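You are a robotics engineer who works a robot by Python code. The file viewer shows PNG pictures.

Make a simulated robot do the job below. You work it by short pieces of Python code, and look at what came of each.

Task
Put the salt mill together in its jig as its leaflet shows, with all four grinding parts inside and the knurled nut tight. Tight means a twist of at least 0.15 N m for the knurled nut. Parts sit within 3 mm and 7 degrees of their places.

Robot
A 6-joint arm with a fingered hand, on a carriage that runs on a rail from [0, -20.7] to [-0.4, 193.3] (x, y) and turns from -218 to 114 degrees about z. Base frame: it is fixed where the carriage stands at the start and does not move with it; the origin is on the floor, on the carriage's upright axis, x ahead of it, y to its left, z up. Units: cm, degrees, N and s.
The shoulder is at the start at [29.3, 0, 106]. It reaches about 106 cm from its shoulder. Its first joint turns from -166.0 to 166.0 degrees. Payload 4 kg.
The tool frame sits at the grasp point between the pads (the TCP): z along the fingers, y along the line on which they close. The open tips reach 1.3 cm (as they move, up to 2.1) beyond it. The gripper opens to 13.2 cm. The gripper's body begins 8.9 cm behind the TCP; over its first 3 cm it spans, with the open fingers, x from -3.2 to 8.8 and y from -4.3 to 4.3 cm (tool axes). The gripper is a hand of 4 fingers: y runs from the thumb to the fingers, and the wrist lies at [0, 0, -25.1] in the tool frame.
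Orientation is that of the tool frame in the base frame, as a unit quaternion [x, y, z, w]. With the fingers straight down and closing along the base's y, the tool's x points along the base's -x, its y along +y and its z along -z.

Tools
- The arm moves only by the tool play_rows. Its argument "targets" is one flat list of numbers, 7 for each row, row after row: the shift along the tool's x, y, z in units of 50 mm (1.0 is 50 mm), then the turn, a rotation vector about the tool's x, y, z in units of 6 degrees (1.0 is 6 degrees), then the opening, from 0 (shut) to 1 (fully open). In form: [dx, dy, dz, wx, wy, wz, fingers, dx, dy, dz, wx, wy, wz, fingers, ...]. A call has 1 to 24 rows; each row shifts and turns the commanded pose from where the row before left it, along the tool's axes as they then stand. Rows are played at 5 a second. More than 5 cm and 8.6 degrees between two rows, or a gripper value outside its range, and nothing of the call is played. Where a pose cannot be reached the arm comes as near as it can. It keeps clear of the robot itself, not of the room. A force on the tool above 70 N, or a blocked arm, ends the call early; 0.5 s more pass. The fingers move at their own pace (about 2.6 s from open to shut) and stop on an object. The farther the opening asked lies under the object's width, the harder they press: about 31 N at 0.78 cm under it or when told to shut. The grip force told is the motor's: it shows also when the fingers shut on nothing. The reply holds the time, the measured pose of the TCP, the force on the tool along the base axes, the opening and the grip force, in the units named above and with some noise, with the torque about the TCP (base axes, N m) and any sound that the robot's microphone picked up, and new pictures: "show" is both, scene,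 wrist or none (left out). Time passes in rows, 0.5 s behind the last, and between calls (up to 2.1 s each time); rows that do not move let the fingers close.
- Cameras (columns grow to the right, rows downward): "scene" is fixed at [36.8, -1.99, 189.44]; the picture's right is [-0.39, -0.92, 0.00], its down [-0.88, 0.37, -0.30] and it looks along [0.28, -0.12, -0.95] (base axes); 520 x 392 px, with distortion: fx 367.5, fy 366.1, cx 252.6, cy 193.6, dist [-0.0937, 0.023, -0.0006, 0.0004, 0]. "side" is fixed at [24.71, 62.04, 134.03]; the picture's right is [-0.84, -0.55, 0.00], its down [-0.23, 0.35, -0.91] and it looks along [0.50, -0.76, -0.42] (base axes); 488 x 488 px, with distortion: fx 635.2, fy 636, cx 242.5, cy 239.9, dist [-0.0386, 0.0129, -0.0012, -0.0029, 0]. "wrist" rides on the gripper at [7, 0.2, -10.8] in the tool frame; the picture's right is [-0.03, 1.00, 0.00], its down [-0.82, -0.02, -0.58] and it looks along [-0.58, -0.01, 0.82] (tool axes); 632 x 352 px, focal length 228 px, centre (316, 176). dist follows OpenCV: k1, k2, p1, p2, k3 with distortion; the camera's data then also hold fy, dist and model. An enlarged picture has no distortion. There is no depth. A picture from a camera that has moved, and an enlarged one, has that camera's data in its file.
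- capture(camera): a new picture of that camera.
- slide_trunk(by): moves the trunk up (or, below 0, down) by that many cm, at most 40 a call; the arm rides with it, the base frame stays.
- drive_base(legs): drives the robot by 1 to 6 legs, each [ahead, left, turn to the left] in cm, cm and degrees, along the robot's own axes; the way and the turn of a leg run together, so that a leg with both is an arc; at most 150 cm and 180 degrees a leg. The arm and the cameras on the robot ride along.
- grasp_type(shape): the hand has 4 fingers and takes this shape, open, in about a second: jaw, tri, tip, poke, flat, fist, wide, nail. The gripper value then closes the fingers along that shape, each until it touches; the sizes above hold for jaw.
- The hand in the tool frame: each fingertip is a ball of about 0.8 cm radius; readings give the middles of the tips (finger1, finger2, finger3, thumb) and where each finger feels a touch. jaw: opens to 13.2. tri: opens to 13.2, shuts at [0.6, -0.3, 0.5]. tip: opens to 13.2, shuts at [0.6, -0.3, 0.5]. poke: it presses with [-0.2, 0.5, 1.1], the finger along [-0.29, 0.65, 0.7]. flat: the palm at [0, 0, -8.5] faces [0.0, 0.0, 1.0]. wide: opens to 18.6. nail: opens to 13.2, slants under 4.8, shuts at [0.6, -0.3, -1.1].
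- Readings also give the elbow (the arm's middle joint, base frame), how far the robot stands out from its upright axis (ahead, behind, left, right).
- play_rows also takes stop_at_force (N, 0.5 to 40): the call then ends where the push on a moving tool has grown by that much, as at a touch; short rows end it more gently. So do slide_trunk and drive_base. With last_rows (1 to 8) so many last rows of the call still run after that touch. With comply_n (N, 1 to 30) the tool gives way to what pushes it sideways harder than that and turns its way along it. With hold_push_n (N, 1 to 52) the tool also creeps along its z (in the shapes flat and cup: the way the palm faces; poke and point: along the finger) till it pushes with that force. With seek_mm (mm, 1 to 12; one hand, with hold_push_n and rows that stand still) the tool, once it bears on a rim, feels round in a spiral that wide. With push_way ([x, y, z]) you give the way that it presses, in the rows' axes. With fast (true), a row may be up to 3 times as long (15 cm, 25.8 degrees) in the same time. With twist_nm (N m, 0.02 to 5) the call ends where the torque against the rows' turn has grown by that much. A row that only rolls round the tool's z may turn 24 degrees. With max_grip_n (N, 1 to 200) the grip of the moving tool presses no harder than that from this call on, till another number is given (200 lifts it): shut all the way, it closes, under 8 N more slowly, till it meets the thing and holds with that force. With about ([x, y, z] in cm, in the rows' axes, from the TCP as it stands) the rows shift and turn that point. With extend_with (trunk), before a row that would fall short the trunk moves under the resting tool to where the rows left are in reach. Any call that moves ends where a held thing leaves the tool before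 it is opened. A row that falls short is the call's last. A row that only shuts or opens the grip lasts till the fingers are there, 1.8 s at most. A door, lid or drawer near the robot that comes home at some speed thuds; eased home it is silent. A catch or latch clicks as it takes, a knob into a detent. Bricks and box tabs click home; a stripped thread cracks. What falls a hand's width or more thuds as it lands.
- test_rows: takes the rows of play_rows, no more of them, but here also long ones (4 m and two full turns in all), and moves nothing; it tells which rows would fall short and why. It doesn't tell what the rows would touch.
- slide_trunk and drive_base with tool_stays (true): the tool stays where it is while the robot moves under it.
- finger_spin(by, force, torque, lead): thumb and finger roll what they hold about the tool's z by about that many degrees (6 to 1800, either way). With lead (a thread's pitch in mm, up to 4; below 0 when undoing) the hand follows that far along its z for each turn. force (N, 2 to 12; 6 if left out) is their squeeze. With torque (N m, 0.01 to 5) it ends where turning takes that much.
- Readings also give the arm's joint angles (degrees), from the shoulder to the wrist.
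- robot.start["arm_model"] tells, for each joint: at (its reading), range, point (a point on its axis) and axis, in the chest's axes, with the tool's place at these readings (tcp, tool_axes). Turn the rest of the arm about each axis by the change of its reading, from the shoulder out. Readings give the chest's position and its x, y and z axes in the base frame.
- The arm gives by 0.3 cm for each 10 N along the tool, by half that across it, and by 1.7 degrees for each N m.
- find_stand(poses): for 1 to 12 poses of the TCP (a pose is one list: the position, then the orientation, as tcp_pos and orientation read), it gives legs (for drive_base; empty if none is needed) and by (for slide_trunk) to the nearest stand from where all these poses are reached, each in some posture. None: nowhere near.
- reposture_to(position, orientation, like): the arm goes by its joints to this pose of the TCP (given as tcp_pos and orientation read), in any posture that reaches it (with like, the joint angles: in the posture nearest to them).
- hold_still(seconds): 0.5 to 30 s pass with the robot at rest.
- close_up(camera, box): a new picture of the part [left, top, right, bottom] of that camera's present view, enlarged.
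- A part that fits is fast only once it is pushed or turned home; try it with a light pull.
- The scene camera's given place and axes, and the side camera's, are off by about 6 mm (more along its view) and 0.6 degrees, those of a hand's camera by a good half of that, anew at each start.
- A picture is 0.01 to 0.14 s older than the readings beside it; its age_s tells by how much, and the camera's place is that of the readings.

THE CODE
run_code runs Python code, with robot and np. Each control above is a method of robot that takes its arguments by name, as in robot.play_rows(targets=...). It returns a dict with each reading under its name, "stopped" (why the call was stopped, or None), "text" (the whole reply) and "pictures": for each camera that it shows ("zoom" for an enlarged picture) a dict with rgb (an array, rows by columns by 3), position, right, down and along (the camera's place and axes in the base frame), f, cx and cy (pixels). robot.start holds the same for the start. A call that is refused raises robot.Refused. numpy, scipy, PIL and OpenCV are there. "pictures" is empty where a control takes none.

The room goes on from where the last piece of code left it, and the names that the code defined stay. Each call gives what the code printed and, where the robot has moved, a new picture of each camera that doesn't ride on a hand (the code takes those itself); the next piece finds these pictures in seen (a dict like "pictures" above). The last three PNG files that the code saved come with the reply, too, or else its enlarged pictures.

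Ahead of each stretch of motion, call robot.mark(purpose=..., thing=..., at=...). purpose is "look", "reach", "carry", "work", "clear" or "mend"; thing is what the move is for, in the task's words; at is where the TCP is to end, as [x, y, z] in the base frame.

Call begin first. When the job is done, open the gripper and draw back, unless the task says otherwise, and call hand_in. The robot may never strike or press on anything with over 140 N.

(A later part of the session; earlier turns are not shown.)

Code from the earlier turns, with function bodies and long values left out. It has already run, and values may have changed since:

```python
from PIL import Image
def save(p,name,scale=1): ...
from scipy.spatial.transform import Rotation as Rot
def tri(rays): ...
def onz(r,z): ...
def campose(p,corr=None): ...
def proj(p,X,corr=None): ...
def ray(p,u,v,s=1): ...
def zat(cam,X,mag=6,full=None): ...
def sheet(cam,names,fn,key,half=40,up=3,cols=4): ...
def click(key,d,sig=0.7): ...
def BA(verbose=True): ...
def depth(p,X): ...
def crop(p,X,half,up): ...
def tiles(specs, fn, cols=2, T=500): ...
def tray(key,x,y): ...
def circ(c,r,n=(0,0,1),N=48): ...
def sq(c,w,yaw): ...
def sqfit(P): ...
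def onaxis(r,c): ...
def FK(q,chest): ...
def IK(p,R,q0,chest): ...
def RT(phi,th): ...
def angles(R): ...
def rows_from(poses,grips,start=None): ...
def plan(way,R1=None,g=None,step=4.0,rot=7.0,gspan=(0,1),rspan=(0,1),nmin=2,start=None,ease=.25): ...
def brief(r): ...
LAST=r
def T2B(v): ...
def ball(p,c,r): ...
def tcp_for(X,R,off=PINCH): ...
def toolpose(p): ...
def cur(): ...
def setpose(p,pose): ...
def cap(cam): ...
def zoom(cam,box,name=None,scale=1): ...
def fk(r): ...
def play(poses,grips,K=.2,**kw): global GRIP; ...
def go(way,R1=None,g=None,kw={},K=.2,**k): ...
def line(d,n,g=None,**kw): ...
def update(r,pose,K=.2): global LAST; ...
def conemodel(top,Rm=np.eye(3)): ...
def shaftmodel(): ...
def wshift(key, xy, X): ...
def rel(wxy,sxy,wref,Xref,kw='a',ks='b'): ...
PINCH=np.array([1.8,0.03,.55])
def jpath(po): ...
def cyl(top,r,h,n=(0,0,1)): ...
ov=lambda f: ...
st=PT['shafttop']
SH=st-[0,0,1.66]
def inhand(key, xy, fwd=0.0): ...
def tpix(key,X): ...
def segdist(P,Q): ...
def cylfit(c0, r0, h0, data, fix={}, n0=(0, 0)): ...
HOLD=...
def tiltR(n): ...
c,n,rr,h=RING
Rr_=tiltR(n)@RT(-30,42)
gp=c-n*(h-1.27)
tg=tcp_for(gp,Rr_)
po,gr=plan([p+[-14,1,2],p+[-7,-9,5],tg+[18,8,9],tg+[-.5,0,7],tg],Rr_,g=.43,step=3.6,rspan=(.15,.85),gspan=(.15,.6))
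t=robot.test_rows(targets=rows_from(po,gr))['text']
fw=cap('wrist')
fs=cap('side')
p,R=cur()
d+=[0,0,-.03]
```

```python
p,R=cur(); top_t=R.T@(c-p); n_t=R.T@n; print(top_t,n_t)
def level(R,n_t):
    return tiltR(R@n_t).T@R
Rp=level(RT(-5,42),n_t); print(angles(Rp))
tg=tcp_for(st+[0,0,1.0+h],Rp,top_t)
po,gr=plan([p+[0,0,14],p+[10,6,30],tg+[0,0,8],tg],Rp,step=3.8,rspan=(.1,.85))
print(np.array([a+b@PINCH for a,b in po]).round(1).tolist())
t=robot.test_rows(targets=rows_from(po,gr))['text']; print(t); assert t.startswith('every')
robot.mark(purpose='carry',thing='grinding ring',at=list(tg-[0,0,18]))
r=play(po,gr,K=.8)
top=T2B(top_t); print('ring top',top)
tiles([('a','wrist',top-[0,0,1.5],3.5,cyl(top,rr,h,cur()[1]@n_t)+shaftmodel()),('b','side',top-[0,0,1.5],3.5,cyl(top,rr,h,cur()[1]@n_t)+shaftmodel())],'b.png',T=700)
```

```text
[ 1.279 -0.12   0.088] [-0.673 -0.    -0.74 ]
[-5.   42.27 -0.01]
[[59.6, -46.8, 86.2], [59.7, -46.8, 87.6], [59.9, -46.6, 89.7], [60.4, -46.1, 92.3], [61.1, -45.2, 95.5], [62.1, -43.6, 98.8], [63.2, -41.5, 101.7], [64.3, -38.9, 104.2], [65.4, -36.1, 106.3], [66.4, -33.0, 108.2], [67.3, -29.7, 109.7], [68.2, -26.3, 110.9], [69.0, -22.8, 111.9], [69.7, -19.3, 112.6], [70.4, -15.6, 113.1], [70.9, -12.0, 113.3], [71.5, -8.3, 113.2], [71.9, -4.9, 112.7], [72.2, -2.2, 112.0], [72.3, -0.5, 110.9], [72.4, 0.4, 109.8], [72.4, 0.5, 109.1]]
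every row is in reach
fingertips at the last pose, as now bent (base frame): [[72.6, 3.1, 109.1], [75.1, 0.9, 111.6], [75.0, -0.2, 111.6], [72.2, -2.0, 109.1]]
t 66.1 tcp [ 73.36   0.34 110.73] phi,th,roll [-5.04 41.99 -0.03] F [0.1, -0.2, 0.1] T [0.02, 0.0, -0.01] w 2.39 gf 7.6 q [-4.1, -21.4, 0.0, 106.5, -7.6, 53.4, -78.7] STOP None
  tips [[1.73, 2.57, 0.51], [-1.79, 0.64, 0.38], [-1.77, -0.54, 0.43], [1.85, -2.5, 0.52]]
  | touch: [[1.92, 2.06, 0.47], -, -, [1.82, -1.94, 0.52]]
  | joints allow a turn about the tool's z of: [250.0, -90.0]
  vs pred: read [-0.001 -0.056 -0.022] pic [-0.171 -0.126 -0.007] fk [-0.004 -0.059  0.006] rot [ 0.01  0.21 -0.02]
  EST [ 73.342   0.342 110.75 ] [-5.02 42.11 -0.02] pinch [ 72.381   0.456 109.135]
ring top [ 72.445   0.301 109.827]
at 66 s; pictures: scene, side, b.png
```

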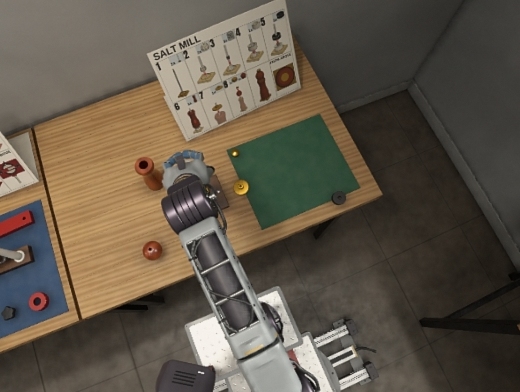

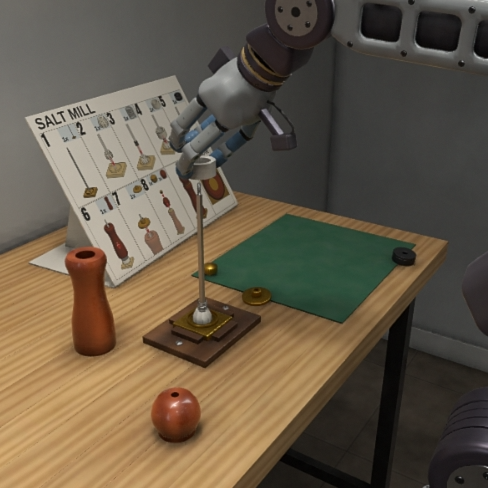

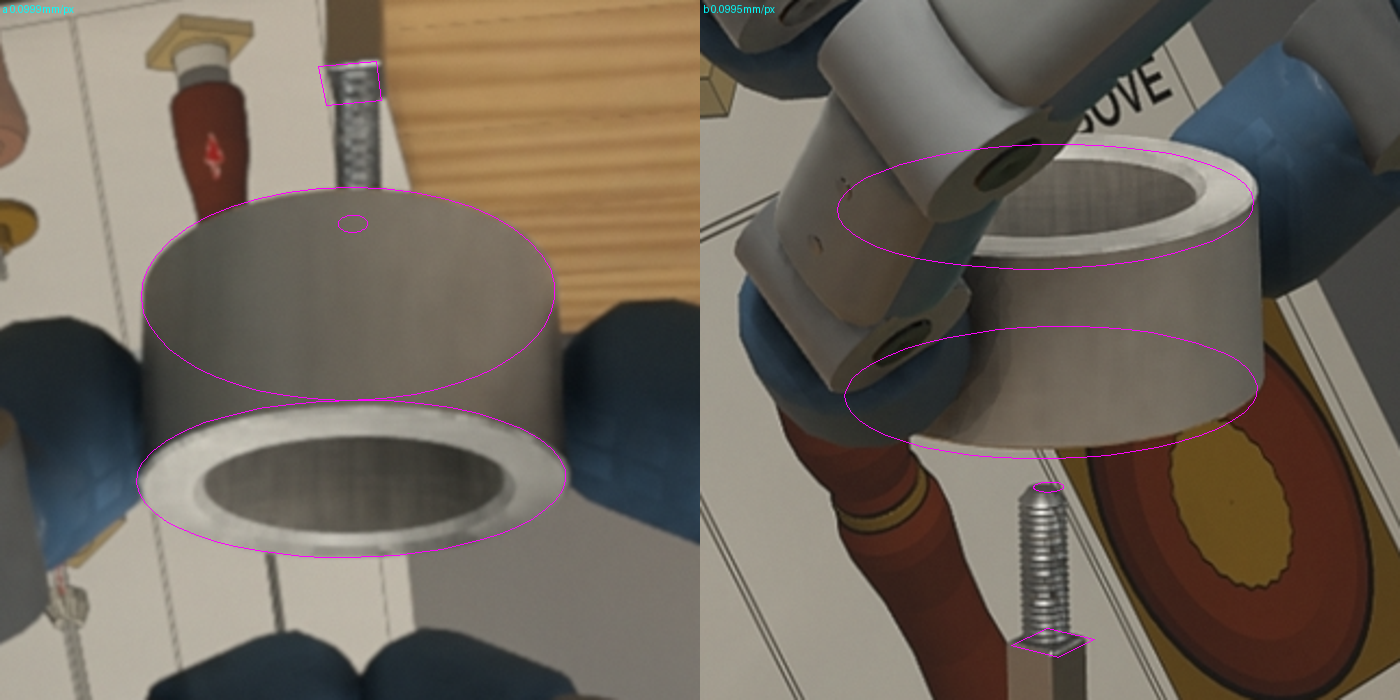

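```python
p,R=cur(); tg=p+[.05,.09,88.0-(top[2]+.05-h)]
robot.mark(purpose='carry',thing='grinding ring',at=list(tg))
r=go([tg],step=2.2,K=.8)
top=T2B(top_t); print('ring top',top)
base=np.array([st[0],st[1],86.33])
rim=[circ(base+[0,0,.31],2.2)]
tiles([('a','wrist',base+[0,0,1.6],3.5,cyl(top,rr,h,cur()[1]@n_t)+rim),('b','side',base+[0,0,1.6],3.5,cyl(top,rr,h,cur()[1]@n_t)+rim)],'b.png',T=800)
```

```text
t 68.9 tcp [73.44  0.38 90.66] phi,th,roll [-5.   41.98  0.08] F [0.6, 0.2, -0.6] T [0.02, -0.01, -0.02] w 2.39 gf 8.0 q [-4.5, -18.8, 0.0, 135.5, -16.9, 22.5, -67.2] STOP None
  tips [[1.73, 2.57, 0.51], [-1.79, 0.64, 0.38], [-1.77, -0.54, 0.43], [1.85, -2.5, 0.52]]
  | touch: [[1.9, 2.09, 0.5], -, -, [1.73, -2.01, 0.55]]
  | joints allow a turn about the tool's z of: [240.0, -100.0]
  vs pred: read [ 0.048 -0.052 -0.143] pic [ 0.011  0.    -0.165] fk [ 0.079  0.079 -0.077] rot [ 0.05  0.05 -0.03]
  EST [73.442  0.461 90.719] [-5.04 42.06  0.02] pinch [72.48   0.577 89.105]
ring top [72.544  0.421 89.797]
at 69 s; pictures: scene, side, b.png
```

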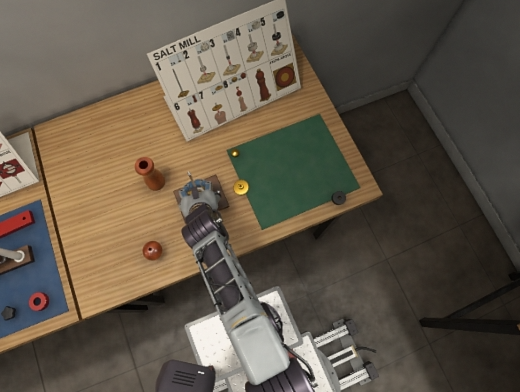

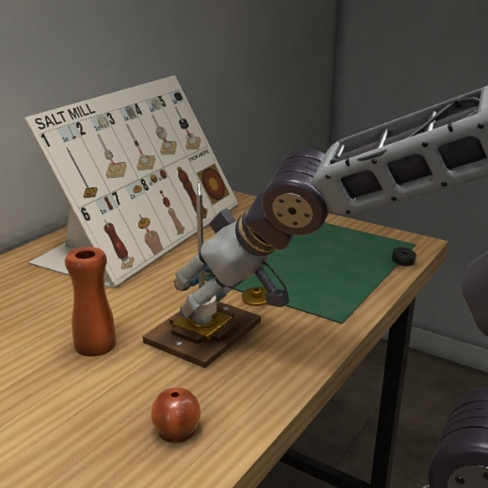

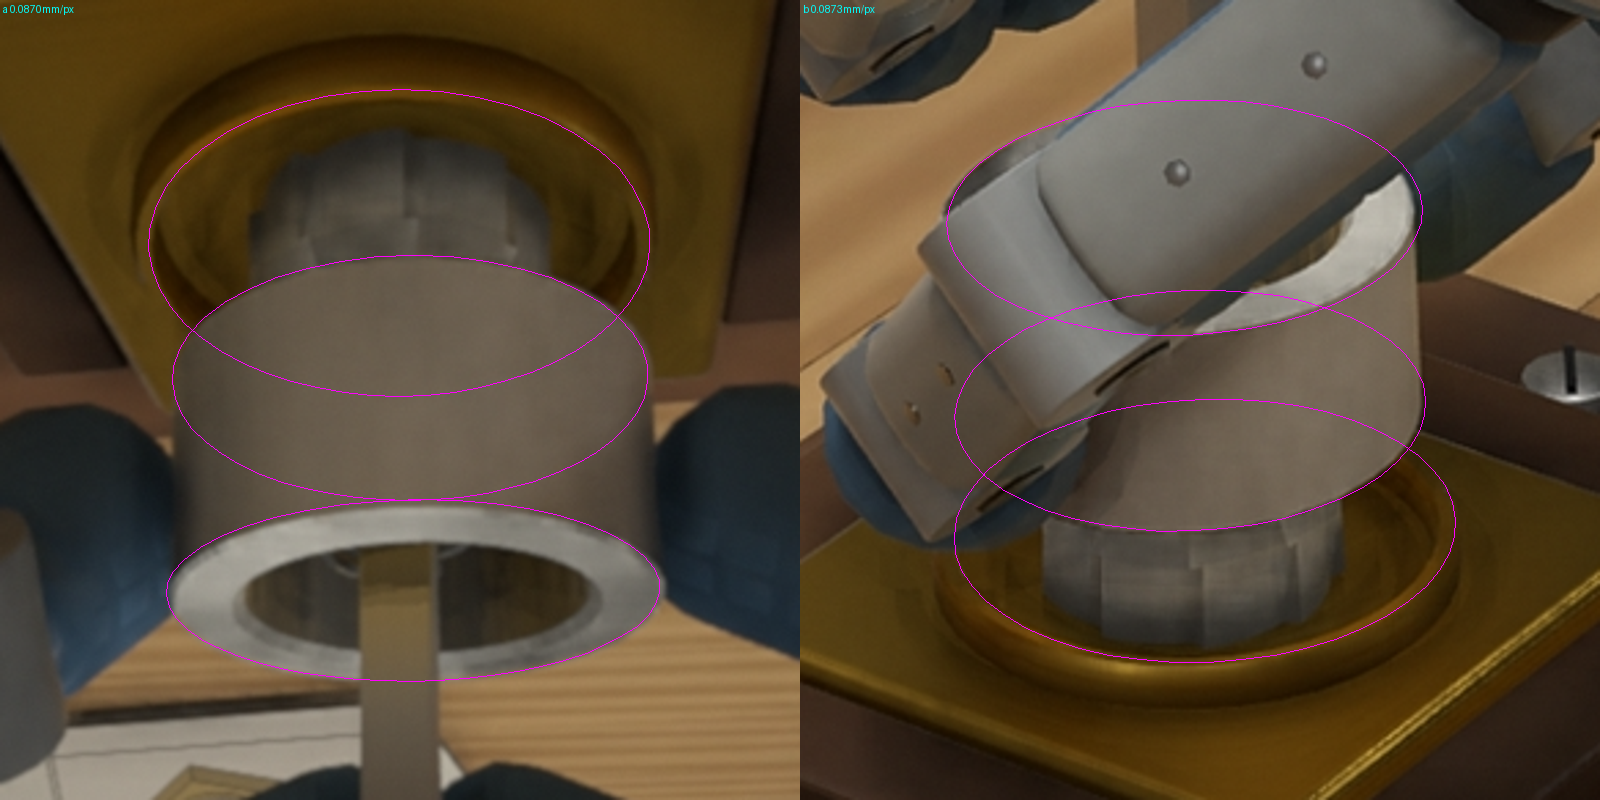

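```python
p,R=cur(); d=np.array([.02,-.13,0])
po=[(p+d*.8+[0,0,-.2],R),(p+d+[0,0,-.5],R),(p+d+[0,0,-.8],R),(p+d+[0,0,-1.0],R)]+[(p+d+[0,0,-1.0-.1*i],R) for i in range(1,9)]
robot.mark(purpose='carry',thing='grinding ring',at=list(p+d+[0,0,-1.54]))
r=play(po,[0]*len(po),K=.8,stop_at_force=2.5)
top=T2B(top_t); print('ring top',top)
tiles([('a','wrist',base+[0,0,1.],3.5,cyl(base+[0,0,h],rr,h)+rim),('b','side',base+[0,0,1.],3.5,cyl(base+[0,0,h],rr,h)+rim)],'b.png',T=800)
```

```text
t 72.1 tcp [73.49  0.25 88.94] phi,th,roll [-5.   41.98  0.08] F [0.7, 0.2, 1.7] T [-0.02, -0.02, -0.03] w 2.39 gf 8.2 q [-4.1, -17.9, 0.0, 137.6, -18.5, 19.5, -65.7] STOP stopped in row 12: the force on the tool changed by as much as was asked; the commanded pose now lies on the row's line, as far along as the tool got
  tips [[1.73, 2.57, 0.51], [-1.79, 0.64, 0.38], [-1.77, -0.54, 0.43], [1.85, -2.5, 0.52]]
  | touch: [[1.93, 2.07, 0.51], -, -, [1.81, -1.88, 0.52]]
  | joints allow a turn about the tool's z of: [240.0, -110.0]
  | stopped in row 12: the force on the tool changed by as much as was asked; the commanded pose now lies on the row's line, as far along as the tool got
  vs pred: read [ 0.081 -0.07  -0.065] pic [-0.109  0.016 -0.083] fk [-0.011  0.025  0.042] rot [0. 0. 0.]
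  EST [73.409  0.32  89.005] [-5.02 42.06  0.02] pinch [72.447  0.436 87.391]
ring top [72.511  0.28  88.082]
at 72 s; pictures: scene, side, b.png
```

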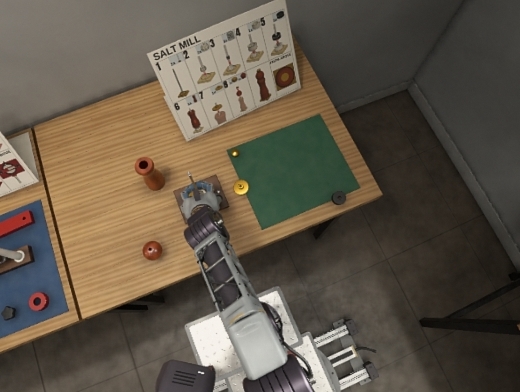

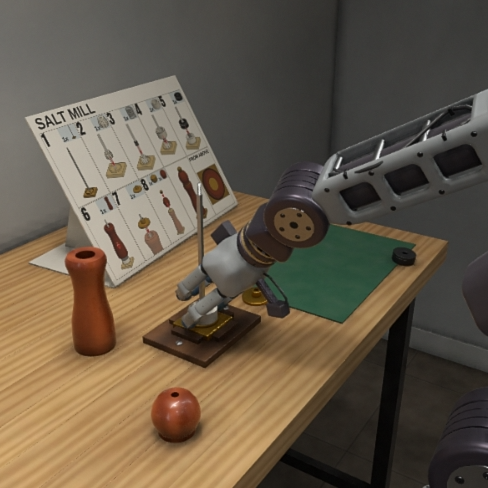

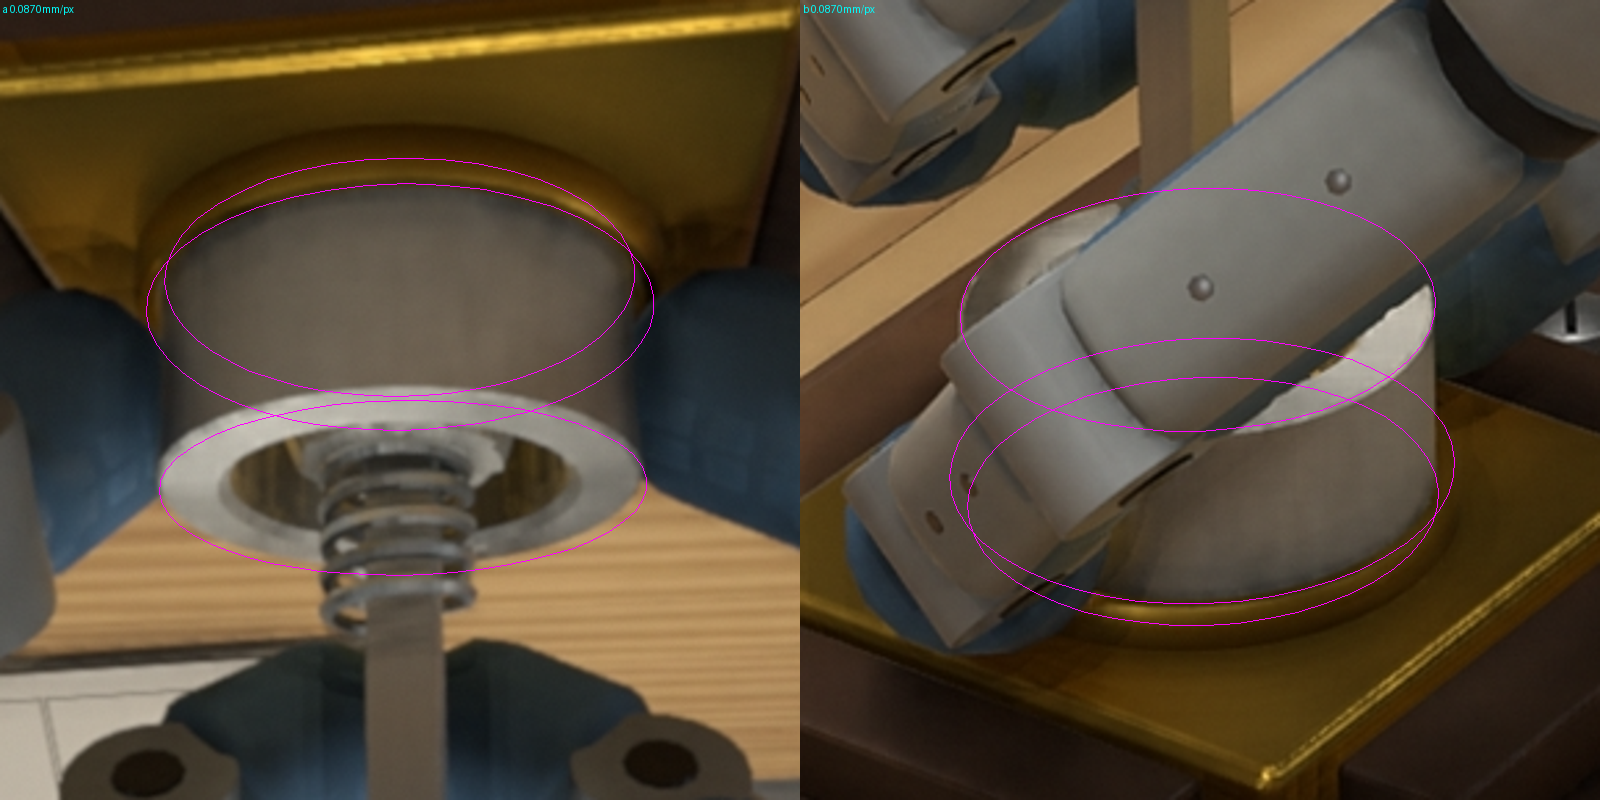

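```python
p,R=cur()
robot.mark(purpose='clear',thing='grinding ring',at=list(p+[-6,0,2]))
r=play([(p+[0,0,.05],R)],[.41],K=.3)
c,n,rr,h=HOLD; p,R=cur()
for phi in(-30,-40):
    Rh=tiltR(n)@RT(phi,41); gp=c-n*(h-1.15); tg=tcp_for(gp,Rh)
    po,gr=plan([p+[-14,1,3],p+[-7,-9,6],tg+[16,2,9],tg+[-.5,0,7],tg],Rh,g=.42,step=3.6,rspan=(.15,.85),gspan=(.15,.6))
    print(np.array([a+b@PINCH for a,b in po]).round(1).tolist()); print(jpath(po))
    print(robot.test_rows(targets=rows_from(po,gr))['text'])
```

```text
t 73.8 tcp [73.48  0.3  88.94] phi,th,roll [-5.   41.98  0.08] F [0.3, 0.8, 0.1] T [0.02, 0.0, 0.01] w 5.77 gf 0.0 q [-4.2, -17.9, 0.0, 137.6, -18.8, 19.6, -65.4] STOP None
  tips [[1.83, 3.93, 0.53], [-1.87, 3.46, 0.48], [-1.87, -3.44, 0.55], [1.84, -3.67, 0.47]]
  | joints allow a turn about the tool's z of: [240.0, -110.0]
  vs pred: read [ 0.071 -0.02  -0.115] pic [-0.119  0.067 -0.145] fk [-0.032  0.042 -0.022] rot [-0.06  0.04  0.  ]
  EST [73.404  0.329 89.036] [-5.02 42.05  0.01] pinch [72.442  0.444 87.422]
[[71.7, 0.5, 87.6], [70.2, 0.5, 88.0], [68.0, 0.1, 88.6], [65.8, -1.7, 89.7], [64.9, -4.9, 90.8], [64.8, -8.3, 91.5], [64.9, -11.8, 92.0], [65.1, -15.3, 92.3], [65.1, -18.8, 92.6], [65.0, -22.3, 92.7], [64.6, -25.8, 92.6], [63.8, -29.2, 92.4], [62.5, -32.4, 91.8], [60.6, -35.1, 90.8], [58.6, -36.9, 89.3], [57.2, -37.6, 87.6], [56.7, -37.8, 86.2], [56.6, -37.8, 85.4]]
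[[-4, -19, 138, -18, 20, -66], [-5, -22, 139, -18, 22, -66], [-4, -26, 141, -15, 24, -70], [1, -30, 141, -6, 27, -81], [9, -32, 141, 3, 28, -93], [18, -31, 140, 12, 29, -106], [26, -30, 138, 20, 30, -117], [33, -27, 137, 27, 30, -126], [39, -25, 135, 32, 31, -133], [44, -22, 133, 37, 31, -139], [49, -19, 132, 42, 32, -145], [54, -16, 130, 46, 32, -150], [59, -14, 130, 50, 33, -156], [64, -12, 130, 55, 33, -162], [69, -10, 130, 59, 35, -170], [72, -8, 132, 63, 36, -177], [73, -7, 133, 66, 36, -181], [73, -6, 134, 68, 35, -183]]
would fall short: row 10, 11, 12, 13, 14, 15, 16, 17, 18 (row 10: the arm would meet the robot's body; short by 2.8 cm and 2.0 degrees; another posture of the arm reaches the last pose; with extend_with the robot looks for a place from which the rows are in reach)
fingertips at the last pose, as now bent (base frame): [[58.5, -34.4, 85.8], [60.4, -36.1, 88.4], [56.9, -42.2, 88.0], [54.8, -41.0, 85.3]]
[[71.7, 0.5, 87.6], [70.2, 0.5, 88.0], [68.0, 0.1, 88.6], [65.8, -1.7, 89.7], [64.8, -4.9, 90.8], [64.8, -8.3, 91.5], [64.9, -11.8, 92.0], [65.1, -15.2, 92.3], [65.1, -18.8, 92.6], [65.0, -22.3, 92.7], [64.6, -25.7, 92.6], [63.8, -29.2, 92.4], [62.5, -32.4, 91.8], [60.6, -35.1, 90.8], [58.6, -36.9, 89.3], [57.2, -37.6, 87.6], [56.7, -37.8, 86.2], [56.6, -37.8, 85.4]]
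[[-4, -19, 138, -18, 20, -66], [-5, -22, 139, -18, 22, -66], [-4, -26, 141, -15, 24, -70], [1, -30, 141, -6, 27, -81], [8, -32, 141, 0, 28, -90], [16, -31, 140, 7, 29, -99], [24, -30, 139, 13, 29, -107], [30, -28, 137, 19, 28, -114], [36, -25, 135, 23, 28, -119], [41, -23, 134, 27, 27, -124], [46, -20, 132, 31, 27, -128], [50, -18, 131, 35, 26, -132], [55, -15, 131, 39, 26, -137], [59, -13, 131, 45, 25, -143], [64, -12, 132, 53, 26, -154], [67, -10, 134, 59, 27, -163], [68, -9, 135, 64, 26, -169], [68, -9, 136, 67, 26, -172]]
would fall short: row 11, 12, 13, 14, 15, 16, 17 (row 11: the arm would meet the robot's body; short by 3.5 cm and 4.0 degrees; another posture of the arm reaches the last pose; with extend_with the robot looks for a place from which the rows are in reach)
fingertips at the last pose, as now bent (base frame): [[59.1, -34.8, 85.8], [60.6, -36.8, 88.4], [56.2, -42.2, 87.9], [54.3, -40.6, 85.2]]
at 74 s; pictures: scene, side
```

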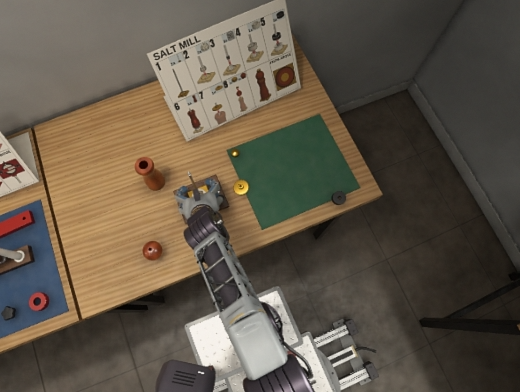

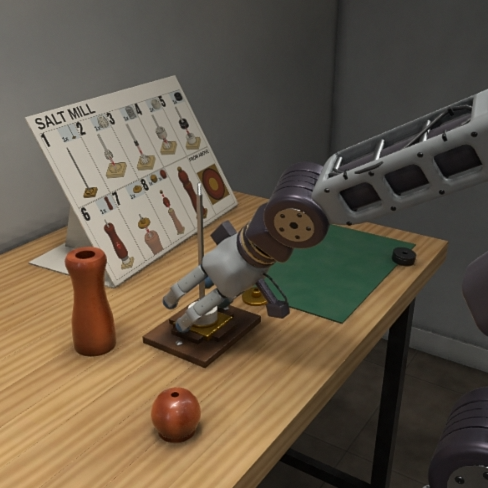

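```python
for phi,th in((-40,39),(-50,39),(-60,39),(-70,39)):
    Rh=tiltR(n)@RT(phi,th); gp=c-n*(h-1.15); tg=tcp_for(gp,Rh)
    po,gr=plan([p+[-14,1,3],p+[-7,-9,6],tg+[20,-3,9],tg+[-.5,0,7],tg],Rh,g=.42,step=3.6,rspan=(.15,.9),gspan=(.15,.6))
    print(phi,jpath(po)[5:])
    print(robot.test_rows(targets=rows_from(po,gr))['text'])
```

```text
-40 [[16, -30, 139, 8, 29, -101], [23, -29, 138, 15, 29, -109], [29, -26, 136, 19, 29, -115], [34, -24, 134, 23, 29, -120], [39, -21, 132, 27, 29, -124], [43, -18, 130, 30, 29, -127], [47, -15, 128, 32, 29, -131], [52, -13, 127, 35, 28, -134], [56, -11, 127, 39, 28, -138], [61, -10, 128, 43, 28, -143], [64, -10, 130, 48, 27, -150], [67, -10, 132, 54, 27, -158], [68, -9, 134, 58, 27, -163], [68, -8, 135, 60, 26, -165]]
every row is in reach
fingertips at the last pose, as now bent (base frame): [[59.1, -34.8, 85.8], [60.7, -36.9, 88.3], [56.2, -42.2, 87.8], [54.3, -40.6, 85.2]]
-50 [[15, -30, 139, 5, 29, -96], [21, -29, 138, 9, 28, -101], [27, -27, 136, 12, 28, -105], [32, -24, 134, 15, 28, -107], [36, -21, 132, 17, 27, -109], [40, -19, 130, 18, 26, -110], [44, -16, 129, 20, 25, -111], [48, -14, 127, 21, 25, -113], [52, -12, 127, 24, 23, -115], [56, -11, 128, 27, 22, -118], [60, -11, 131, 33, 21, -124], [62, -11, 133, 41, 20, -134], [63, -10, 135, 46, 19, -141], [63, -10, 136, 49, 18, -144]]
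every row is in reach
fingertips at the last pose, as now bent (base frame): [[59.6, -35.3, 85.9], [60.8, -37.6, 88.3], [55.5, -42.1, 87.6], [53.8, -40.1, 85.1]]
-60 [[14, -31, 139, 1, 28, -90], [19, -29, 138, 3, 28, -93], [25, -27, 136, 5, 28, -94], [29, -24, 134, 5, 27, -94], [33, -22, 132, 5, 26, -93], [37, -19, 130, 5, 25, -91], [40, -16, 129, 4, 24, -89], [44, -14, 127, 3, 23, -87], [48, -12, 127, 3, 22, -86], [52, -12, 128, 2, 20, -84], [55, -12, 130, 4, 18, -86], [58, -12, 133, 11, 16, -95], [58, -11, 135, 16, 13, -100], [58, -10, 136, 18, 12, -102]]
every row is in reach
fingertips at the last pose, as now bent (base frame): [[60.0, -35.8, 85.9], [60.8, -38.4, 88.3], [54.8, -41.9, 87.6], [53.5, -39.6, 85.1]]
-70 [[12, -31, 139, -3, 29, -85], [18, -29, 138, -2, 28, -84], [22, -27, 136, -3, 28, -83], [26, -24, 134, -4, 27, -80], [30, -21, 132, -6, 26, -76], [34, -19, 130, -9, 26, -72], [37, -16, 128, -12, 26, -67], [40, -14, 127, -14, 25, -63], [44, -12, 126, -17, 25, -58], [47, -11, 127, -21, 23, -52], [50, -11, 129, -22, 21, -50], [53, -11, 132, -21, 18, -53], [53, -11, 134, -22, 16, -52], [54, -10, 135, -24, 15, -50]]
every row is in reach
fingertips at the last pose, as now bent (base frame): [[60.3, -36.4, 86.0], [60.6, -39.2, 88.3], [54.0, -41.6, 87.5], [53.2, -39.0, 85.1]]
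at 74 s; pictures: scene, side
```

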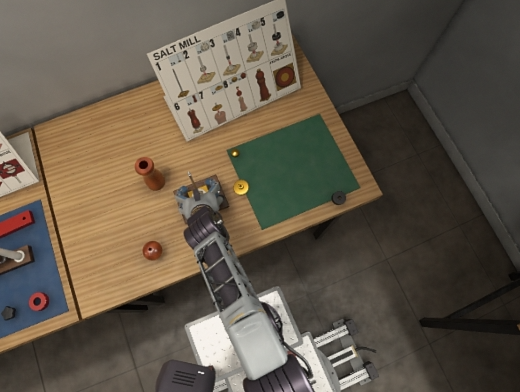

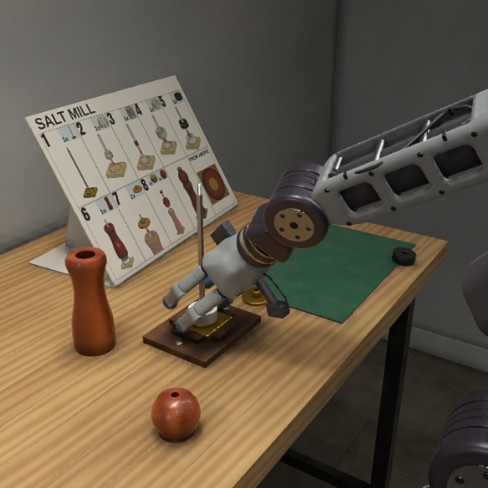

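```python
Rh=tiltR(n)@RT(-45,39); gp=c-n*(h-1.15); tg=tcp_for(gp+[0,0,.2],Rh)
po,gr=plan([p+[-14,1,3],p+[-7,-9,6],tg+[20,-3,9],tg+[-.5,0,7.5],tg],Rh,g=.43,step=3.6,rspan=(.15,.9),gspan=(.15,.6))
t=robot.test_rows(targets=rows_from(po,gr))['text']; print(t); assert t.startswith('every')
robot.mark(purpose='reach',thing='black holder',at=list(tg))
r=play(po,gr,K=.8)
fw=cap('wrist'); fs=cap('side'); tips=[T2B(t) for t in LAST['fingertips']]
tiles([('a','wrist',gp,4.5,ov(fw)+cyl(c,rr,h,n)),('b','side',gp,4.5,ov(fs)+cyl(c,rr,h,n))],'b.png',T=700)
tiles([('c','side',base+[0,0,1.5],3.5),('d','scene',base+[0,0,1.5],3.5)],'a.png',T=600)
print(gp)
```

```text
every row is in reach
fingertips at the last pose, as now bent (base frame): [[59.4, -35.0, 86.0], [60.8, -37.3, 88.5], [55.9, -42.2, 87.9], [54.0, -40.4, 85.4]]
t 78.1 tcp [ 57.23 -38.41  87.16] phi,th,roll [-44.59  44.72   5.28] F [-0.2, -1.0, 0.5] T [0.01, -0.01, -0.01] w 5.62 gf 0.1 q [65.8, -9.4, 0.0, 135.0, 56.0, 22.1, -155.9] STOP None
  tips [[1.83, 3.59, 0.48], [-1.75, 3.68, 0.53], [-1.78, -3.62, 0.41], [1.8, -3.55, 0.51]]
  | joints allow a turn about the tool's z of: [330.0, -20.0]
  vs pred: read [ 0.072  0.134 -0.097] pic [ 0.021 -0.076 -0.063] fk [ 0.023 -0.013  0.015] rot [ 0.07 -0.18  0.02]
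  EST [ 57.186 -38.531  87.239] [-44.74  44.72   5.2 ] pinch [ 56.674 -37.771  85.595]
[ 56.594 -37.783  85.446]
at 78 s; pictures: scene, side, b.png, a.png
```

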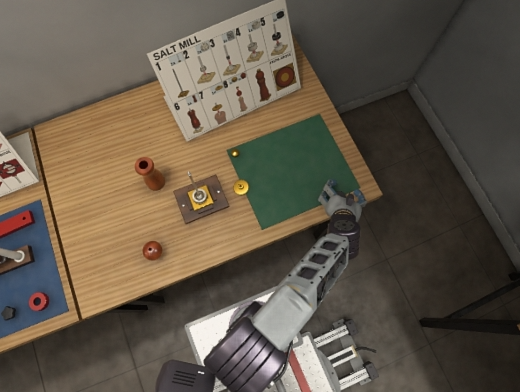

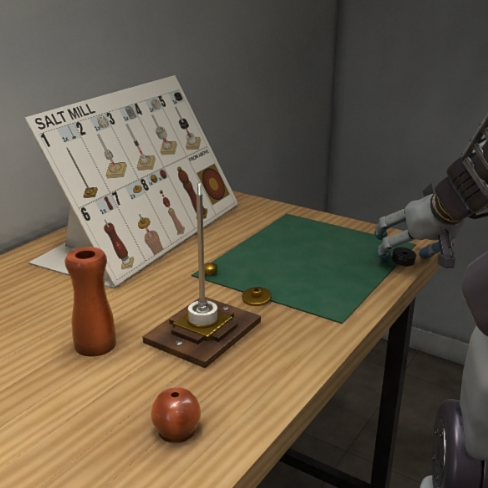

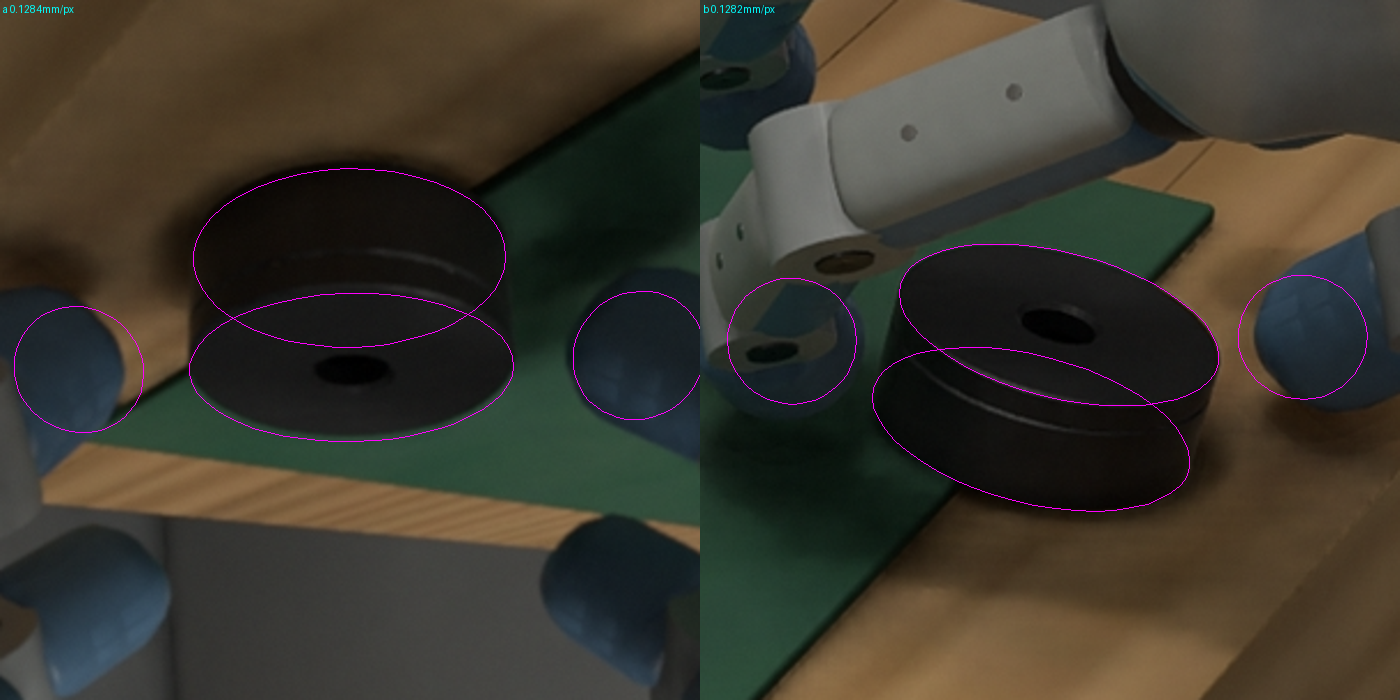

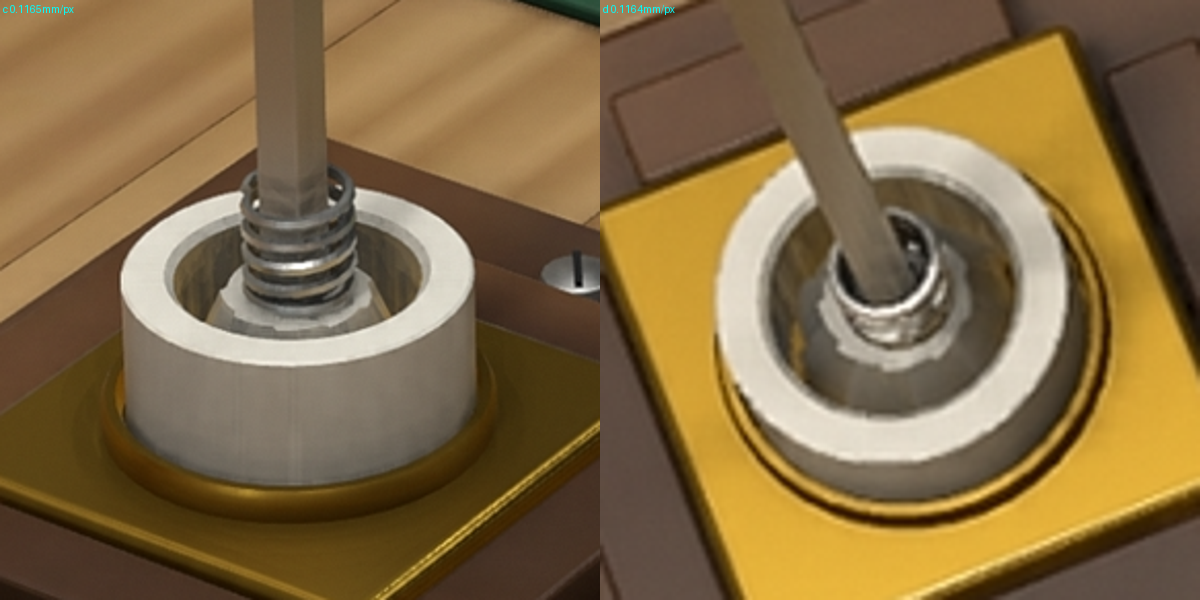

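```python
p,R=cur(); d=R[:,1]*.09+np.array([.71,-.7,0])*-.05+[0,0,-.19]
robot.mark(purpose='reach',thing='black holder',at=list(p+d))
r=play([(p+d*.7,R),(p+d,R)]+[(p+d,R)]*9,[.4,.37]+[0]*9,K=.6,max_grip_n=8)
tiles([('a','wrist',gp,3.5,cyl(c,rr,h,n)),('b','side',gp,3.5,cyl(c,rr,h,n))],'b.png',T=700)
```

```text
t 81.5 tcp [ 57.38 -38.39  87.02] phi,th,roll [-44.93  44.68   5.14] F [-0.7, 0.2, 0.3] T [0.01, -0.01, -0.04] w 2.44 gf 7.6 q [65.5, -9.4, 0.0, 135.3, 56.3, 21.6, -156.0] STOP None
  tips [[1.78, 2.61, 0.48], [-1.81, 0.58, 0.5], [-1.81, -0.49, 0.6], [1.8, -2.67, 0.49]]
  | mean force: [-0.02, 0.18, 0.21]
  | touch: [[1.63, 1.95, 0.52], -, -, [1.86, -1.97, 0.39]]
  | joints allow a turn about the tool's z of: [330.0, -10.0]
  vs pred: read [ 0.166  0.042 -0.037] pic [ 0.043 -0.007  0.126] fk [ 0.025 -0.015  0.037] rot [-0.02  0.03 -0.19]
  EST [ 57.251 -38.432  87.075] [-44.85  44.71   5.18] pinch [ 56.74  -37.671  85.431]
at 81 s; pictures: scene, side, b.png
```

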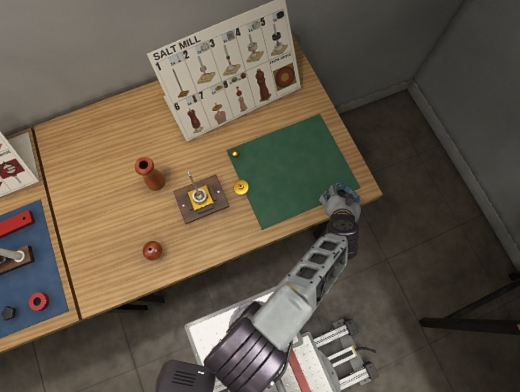

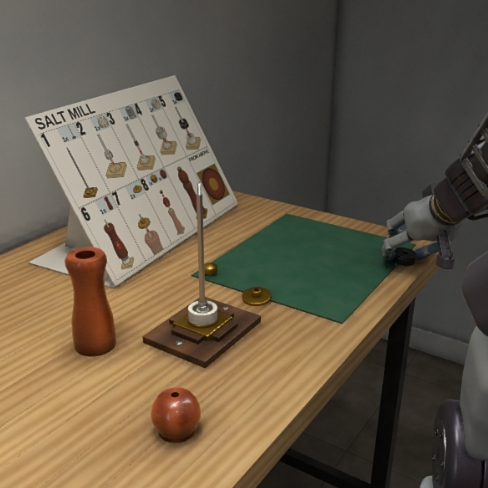

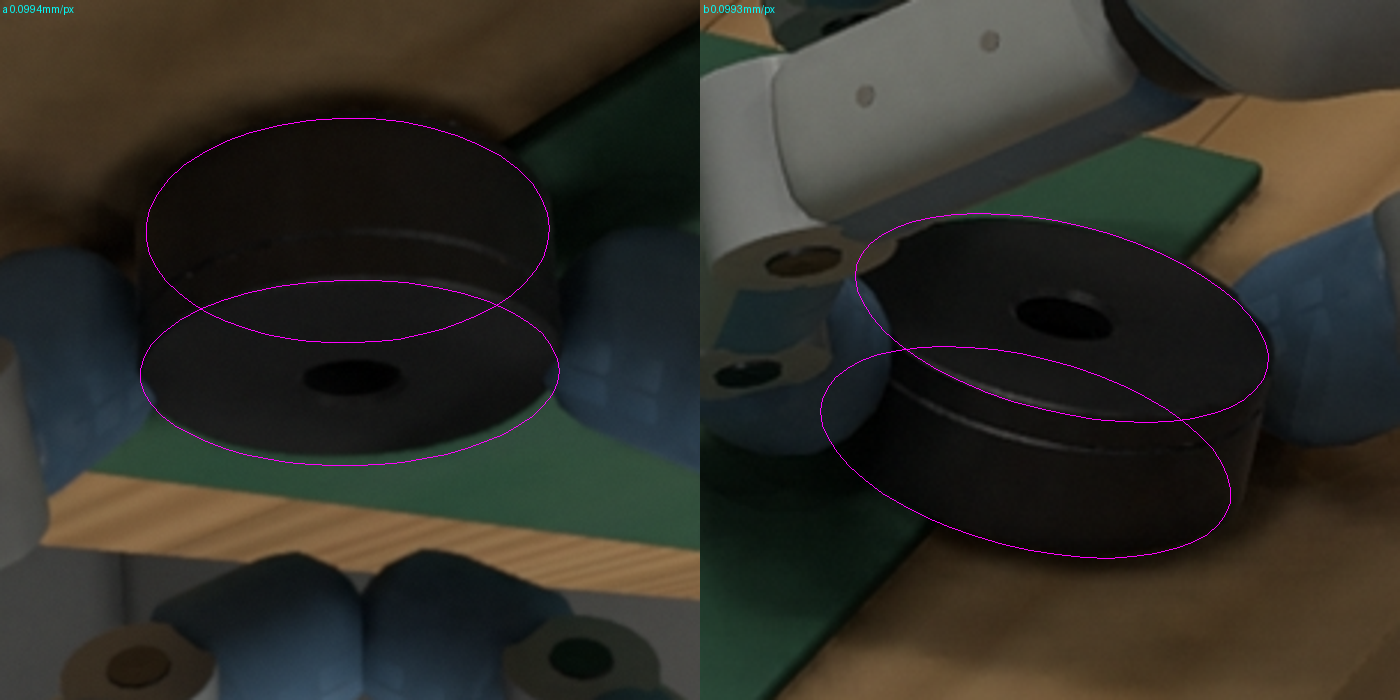

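```python
p,R=cur(); top_t=R.T@(c-p); n_t=R.T@n; print(top_t,n_t)
Rp=level(RT(-5,39),n_t); print(angles(Rp))
tg=tcp_for(st+[0,0,.8+h],Rp,top_t)
po,gr=plan([p+[0,0,10],p+[22,-4,28],tg+[2,0,9],tg],Rp,step=3.8,rspan=(.1,.85))
print(np.array([a+b@PINCH for a,b in po]).round(1).tolist())
t=robot.test_rows(targets=rows_from(po,gr))['text']; print(t); assert t.startswith('every')
robot.mark(purpose='carry',thing='black holder',at=list(tg))
r=play(po,gr,K=.8)
top=T2B(top_t); print('top',top)
def bright(fn,g=.55):
    a=np.array(Image.open(fn)).astype(float)/255; Image.fromarray((a**g*255).astype(np.uint8)).save(fn)
tiles([('a','wrist',top-[0,0,1.5],3.2,shaftmodel()),('b','side',top-[0,0,1.5],3.2,shaftmodel())],'b.png',T=800); bright('b.png')
```

```text
[ 1.538 -0.15   0.194] [-0.63   0.002 -0.776]
[-5.   39.07  0.11]
[[56.8, -37.7, 86.1], [57.0, -37.7, 87.5], [57.7, -37.7, 89.5], [59.0, -37.6, 92.0], [60.8, -37.2, 95.0], [62.7, -36.3, 97.9], [64.7, -35.0, 100.7], [66.6, -33.2, 103.2], [68.3, -30.9, 105.4], [69.8, -28.3, 107.4], [71.0, -25.4, 109.1], [72.1, -22.2, 110.4], [72.8, -18.8, 111.5], [73.4, -15.3, 112.3], [73.7, -11.8, 112.8], [73.8, -8.2, 112.9], [73.6, -4.7, 112.5], [73.4, -2.0, 111.8], [73.0, -0.3, 110.7], [72.7, 0.4, 109.5], [72.5, 0.5, 108.8]]
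every row is in reach
fingertips at the last pose, as now bent (base frame): [[72.7, 3.1, 108.8], [75.3, 0.9, 111.1], [75.2, -0.2, 111.1], [72.2, -2.1, 108.8]]
t 86.3 tcp [ 73.61   0.62 110.24] phi,th,roll [-5.   38.82  0.3 ] F [-0.7, -0.1, -1.1] T [-0.02, 0.0, -0.03] w 2.26 gf 8.5 q [-4.1, -19.6, 0.0, 104.5, -6.6, 56.8, -79.1] STOP None
  tips [[1.78, 2.61, 0.48], [-1.81, 0.58, 0.5], [-1.81, -0.49, 0.6], [1.78, -2.51, 0.55]]
  | touch: [[1.74, 2.1, 0.64], -, -, [1.84, -2.02, 0.37]]
  | joints allow a turn about the tool's z of: [250.0, -90.0]
  vs pred: read [ 0.062  0.213 -0.134] pic [-0.111  0.258 -0.141] fk [-0.008  0.194 -0.076] rot [ 0.17  0.25 -0.01]
  EST [ 73.545   0.573 110.296] [-5.01 38.86  0.22] pinch [ 72.496   0.701 108.738]
top [ 72.46    0.522 109.179]
at 86 s; pictures: scene, side, b.png
```

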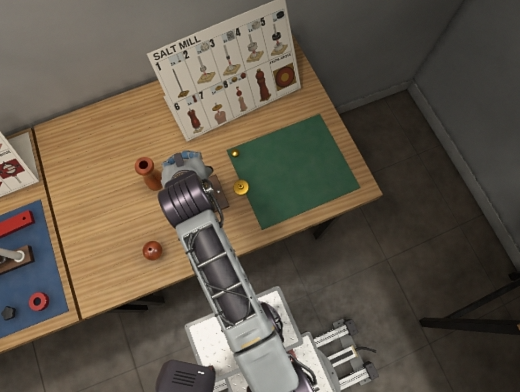

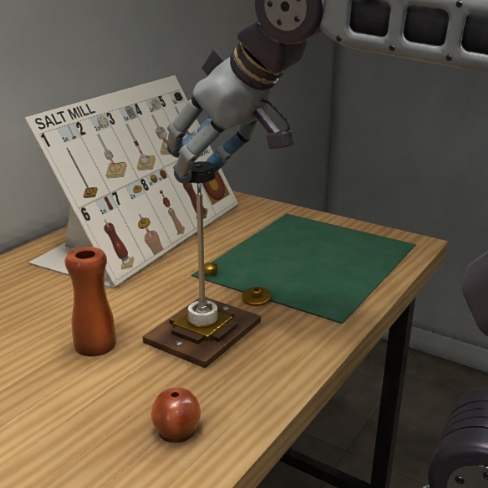

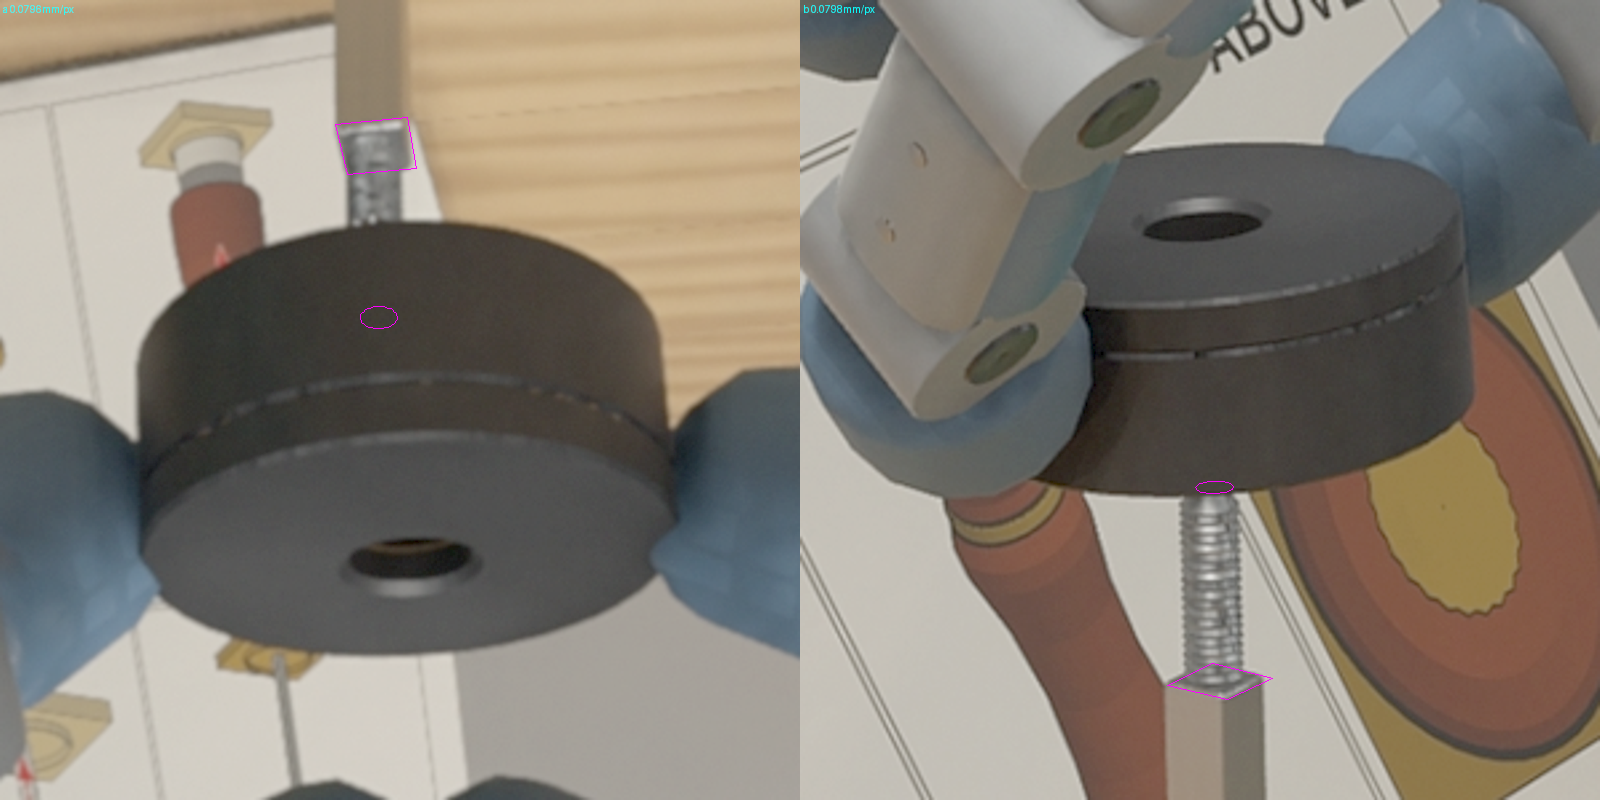

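```python
HF=cylfit(top,2.04,1.56,[('a','top',[(141,553),(410,431),(400,655),(250,462),(580,458),(250,633),(560,635),(674,520)]),('a','bot',[(400,221),(230,262),(570,253),(150,335),(650,315)]),
('b','top',[(1260,143),(1462,208),(1130,308),(1300,292),(1400,160),(1130,153)]),('b','bot',[(1160,495),(1300,483),(1440,435),(1050,483)])],fix={5:(2.04,.01)})
X=rel((412,565),(1202,217),(372.5,146),SH)
```

```text
top [ 72.299   0.586 109.194] tilt x,y deg [2.411 1.592] r 2.005 h 1.533 rms 3.18
wrist shift [0.009 0.034 0.006] point [ 72.285   0.641 109.244] [0.028, 0.028] off shaft [-0.182  0.287  2.347]
at 86 s; pictures: none, as the robot has not moved
```

```python
p,R=cur(); top_t=R.T@(X-p); n_t=R.T@HF[1]; Rp=level(R,n_t); print(angles(Rp))
ax=st[:2]+[.03,.02]
def at(z): return tcp_for(np.r_[ax,z],Rp,top_t)
Rm=R@Rot.from_rotvec(.6*Rot.from_matrix(R.T@Rp).as_rotvec()).as_matrix()
po=[(p+(at(109.1)-p)*.6,Rm),(at(109.0),Rp)]+[(at(z),Rp) for z in(108.6,108.2,107.8,107.5,107.25,107.0,106.75,106.5,106.25,106.0)]
robot.mark(purpose='carry',thing='black holder',at=list(po[-1][0]))
r=play(po,[0]*len(po),K=.8,stop_at_force=1.8)
top=T2B(top_t); print('top',top)
tiles([('a','wrist',top-[0,0,.5],2.6,shaftmodel()),('b','side',top-[0,0,.5],2.6,shaftmodel())],'b.png',T=800); bright('b.png')
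```

```text
[-4.97 41.16  2.02]
t 89.0 tcp [ 73.73   0.13 107.15] phi,th,roll [-4.94 41.21  1.86] F [-1.5, 0.1, 0.1] T [0.01, -0.02, 0.0] w 2.26 gf 8.0 q [-2.2, -21.3, 0.0, 111.5, -4.4, 48.6, -80.4] STOP None
  tips [[1.78, 2.61, 0.48], [-1.81, 0.58, 0.5], [-1.81, -0.49, 0.6], [1.78, -2.51, 0.55]]
  | touch: [[1.74, 2.12, 0.56], -, -, [1.78, -1.98, 0.37]]
  | joints allow a turn about the tool's z of: [250.0, -90.0]
  vs pred: read [ 0.018 -0.145  0.049] pic [-0.017 -0.213  0.038] fk [ 0.066 -0.094  0.142] rot [-0.12 -0.16 -0.03]
  EST [ 73.747   0.178 107.186] [-4.99 41.3   1.93] pinch [ 72.768   0.347 105.587]
top [ 72.534   0.275 106.082]
at 89 s; pictures: scene, side, b.png
```

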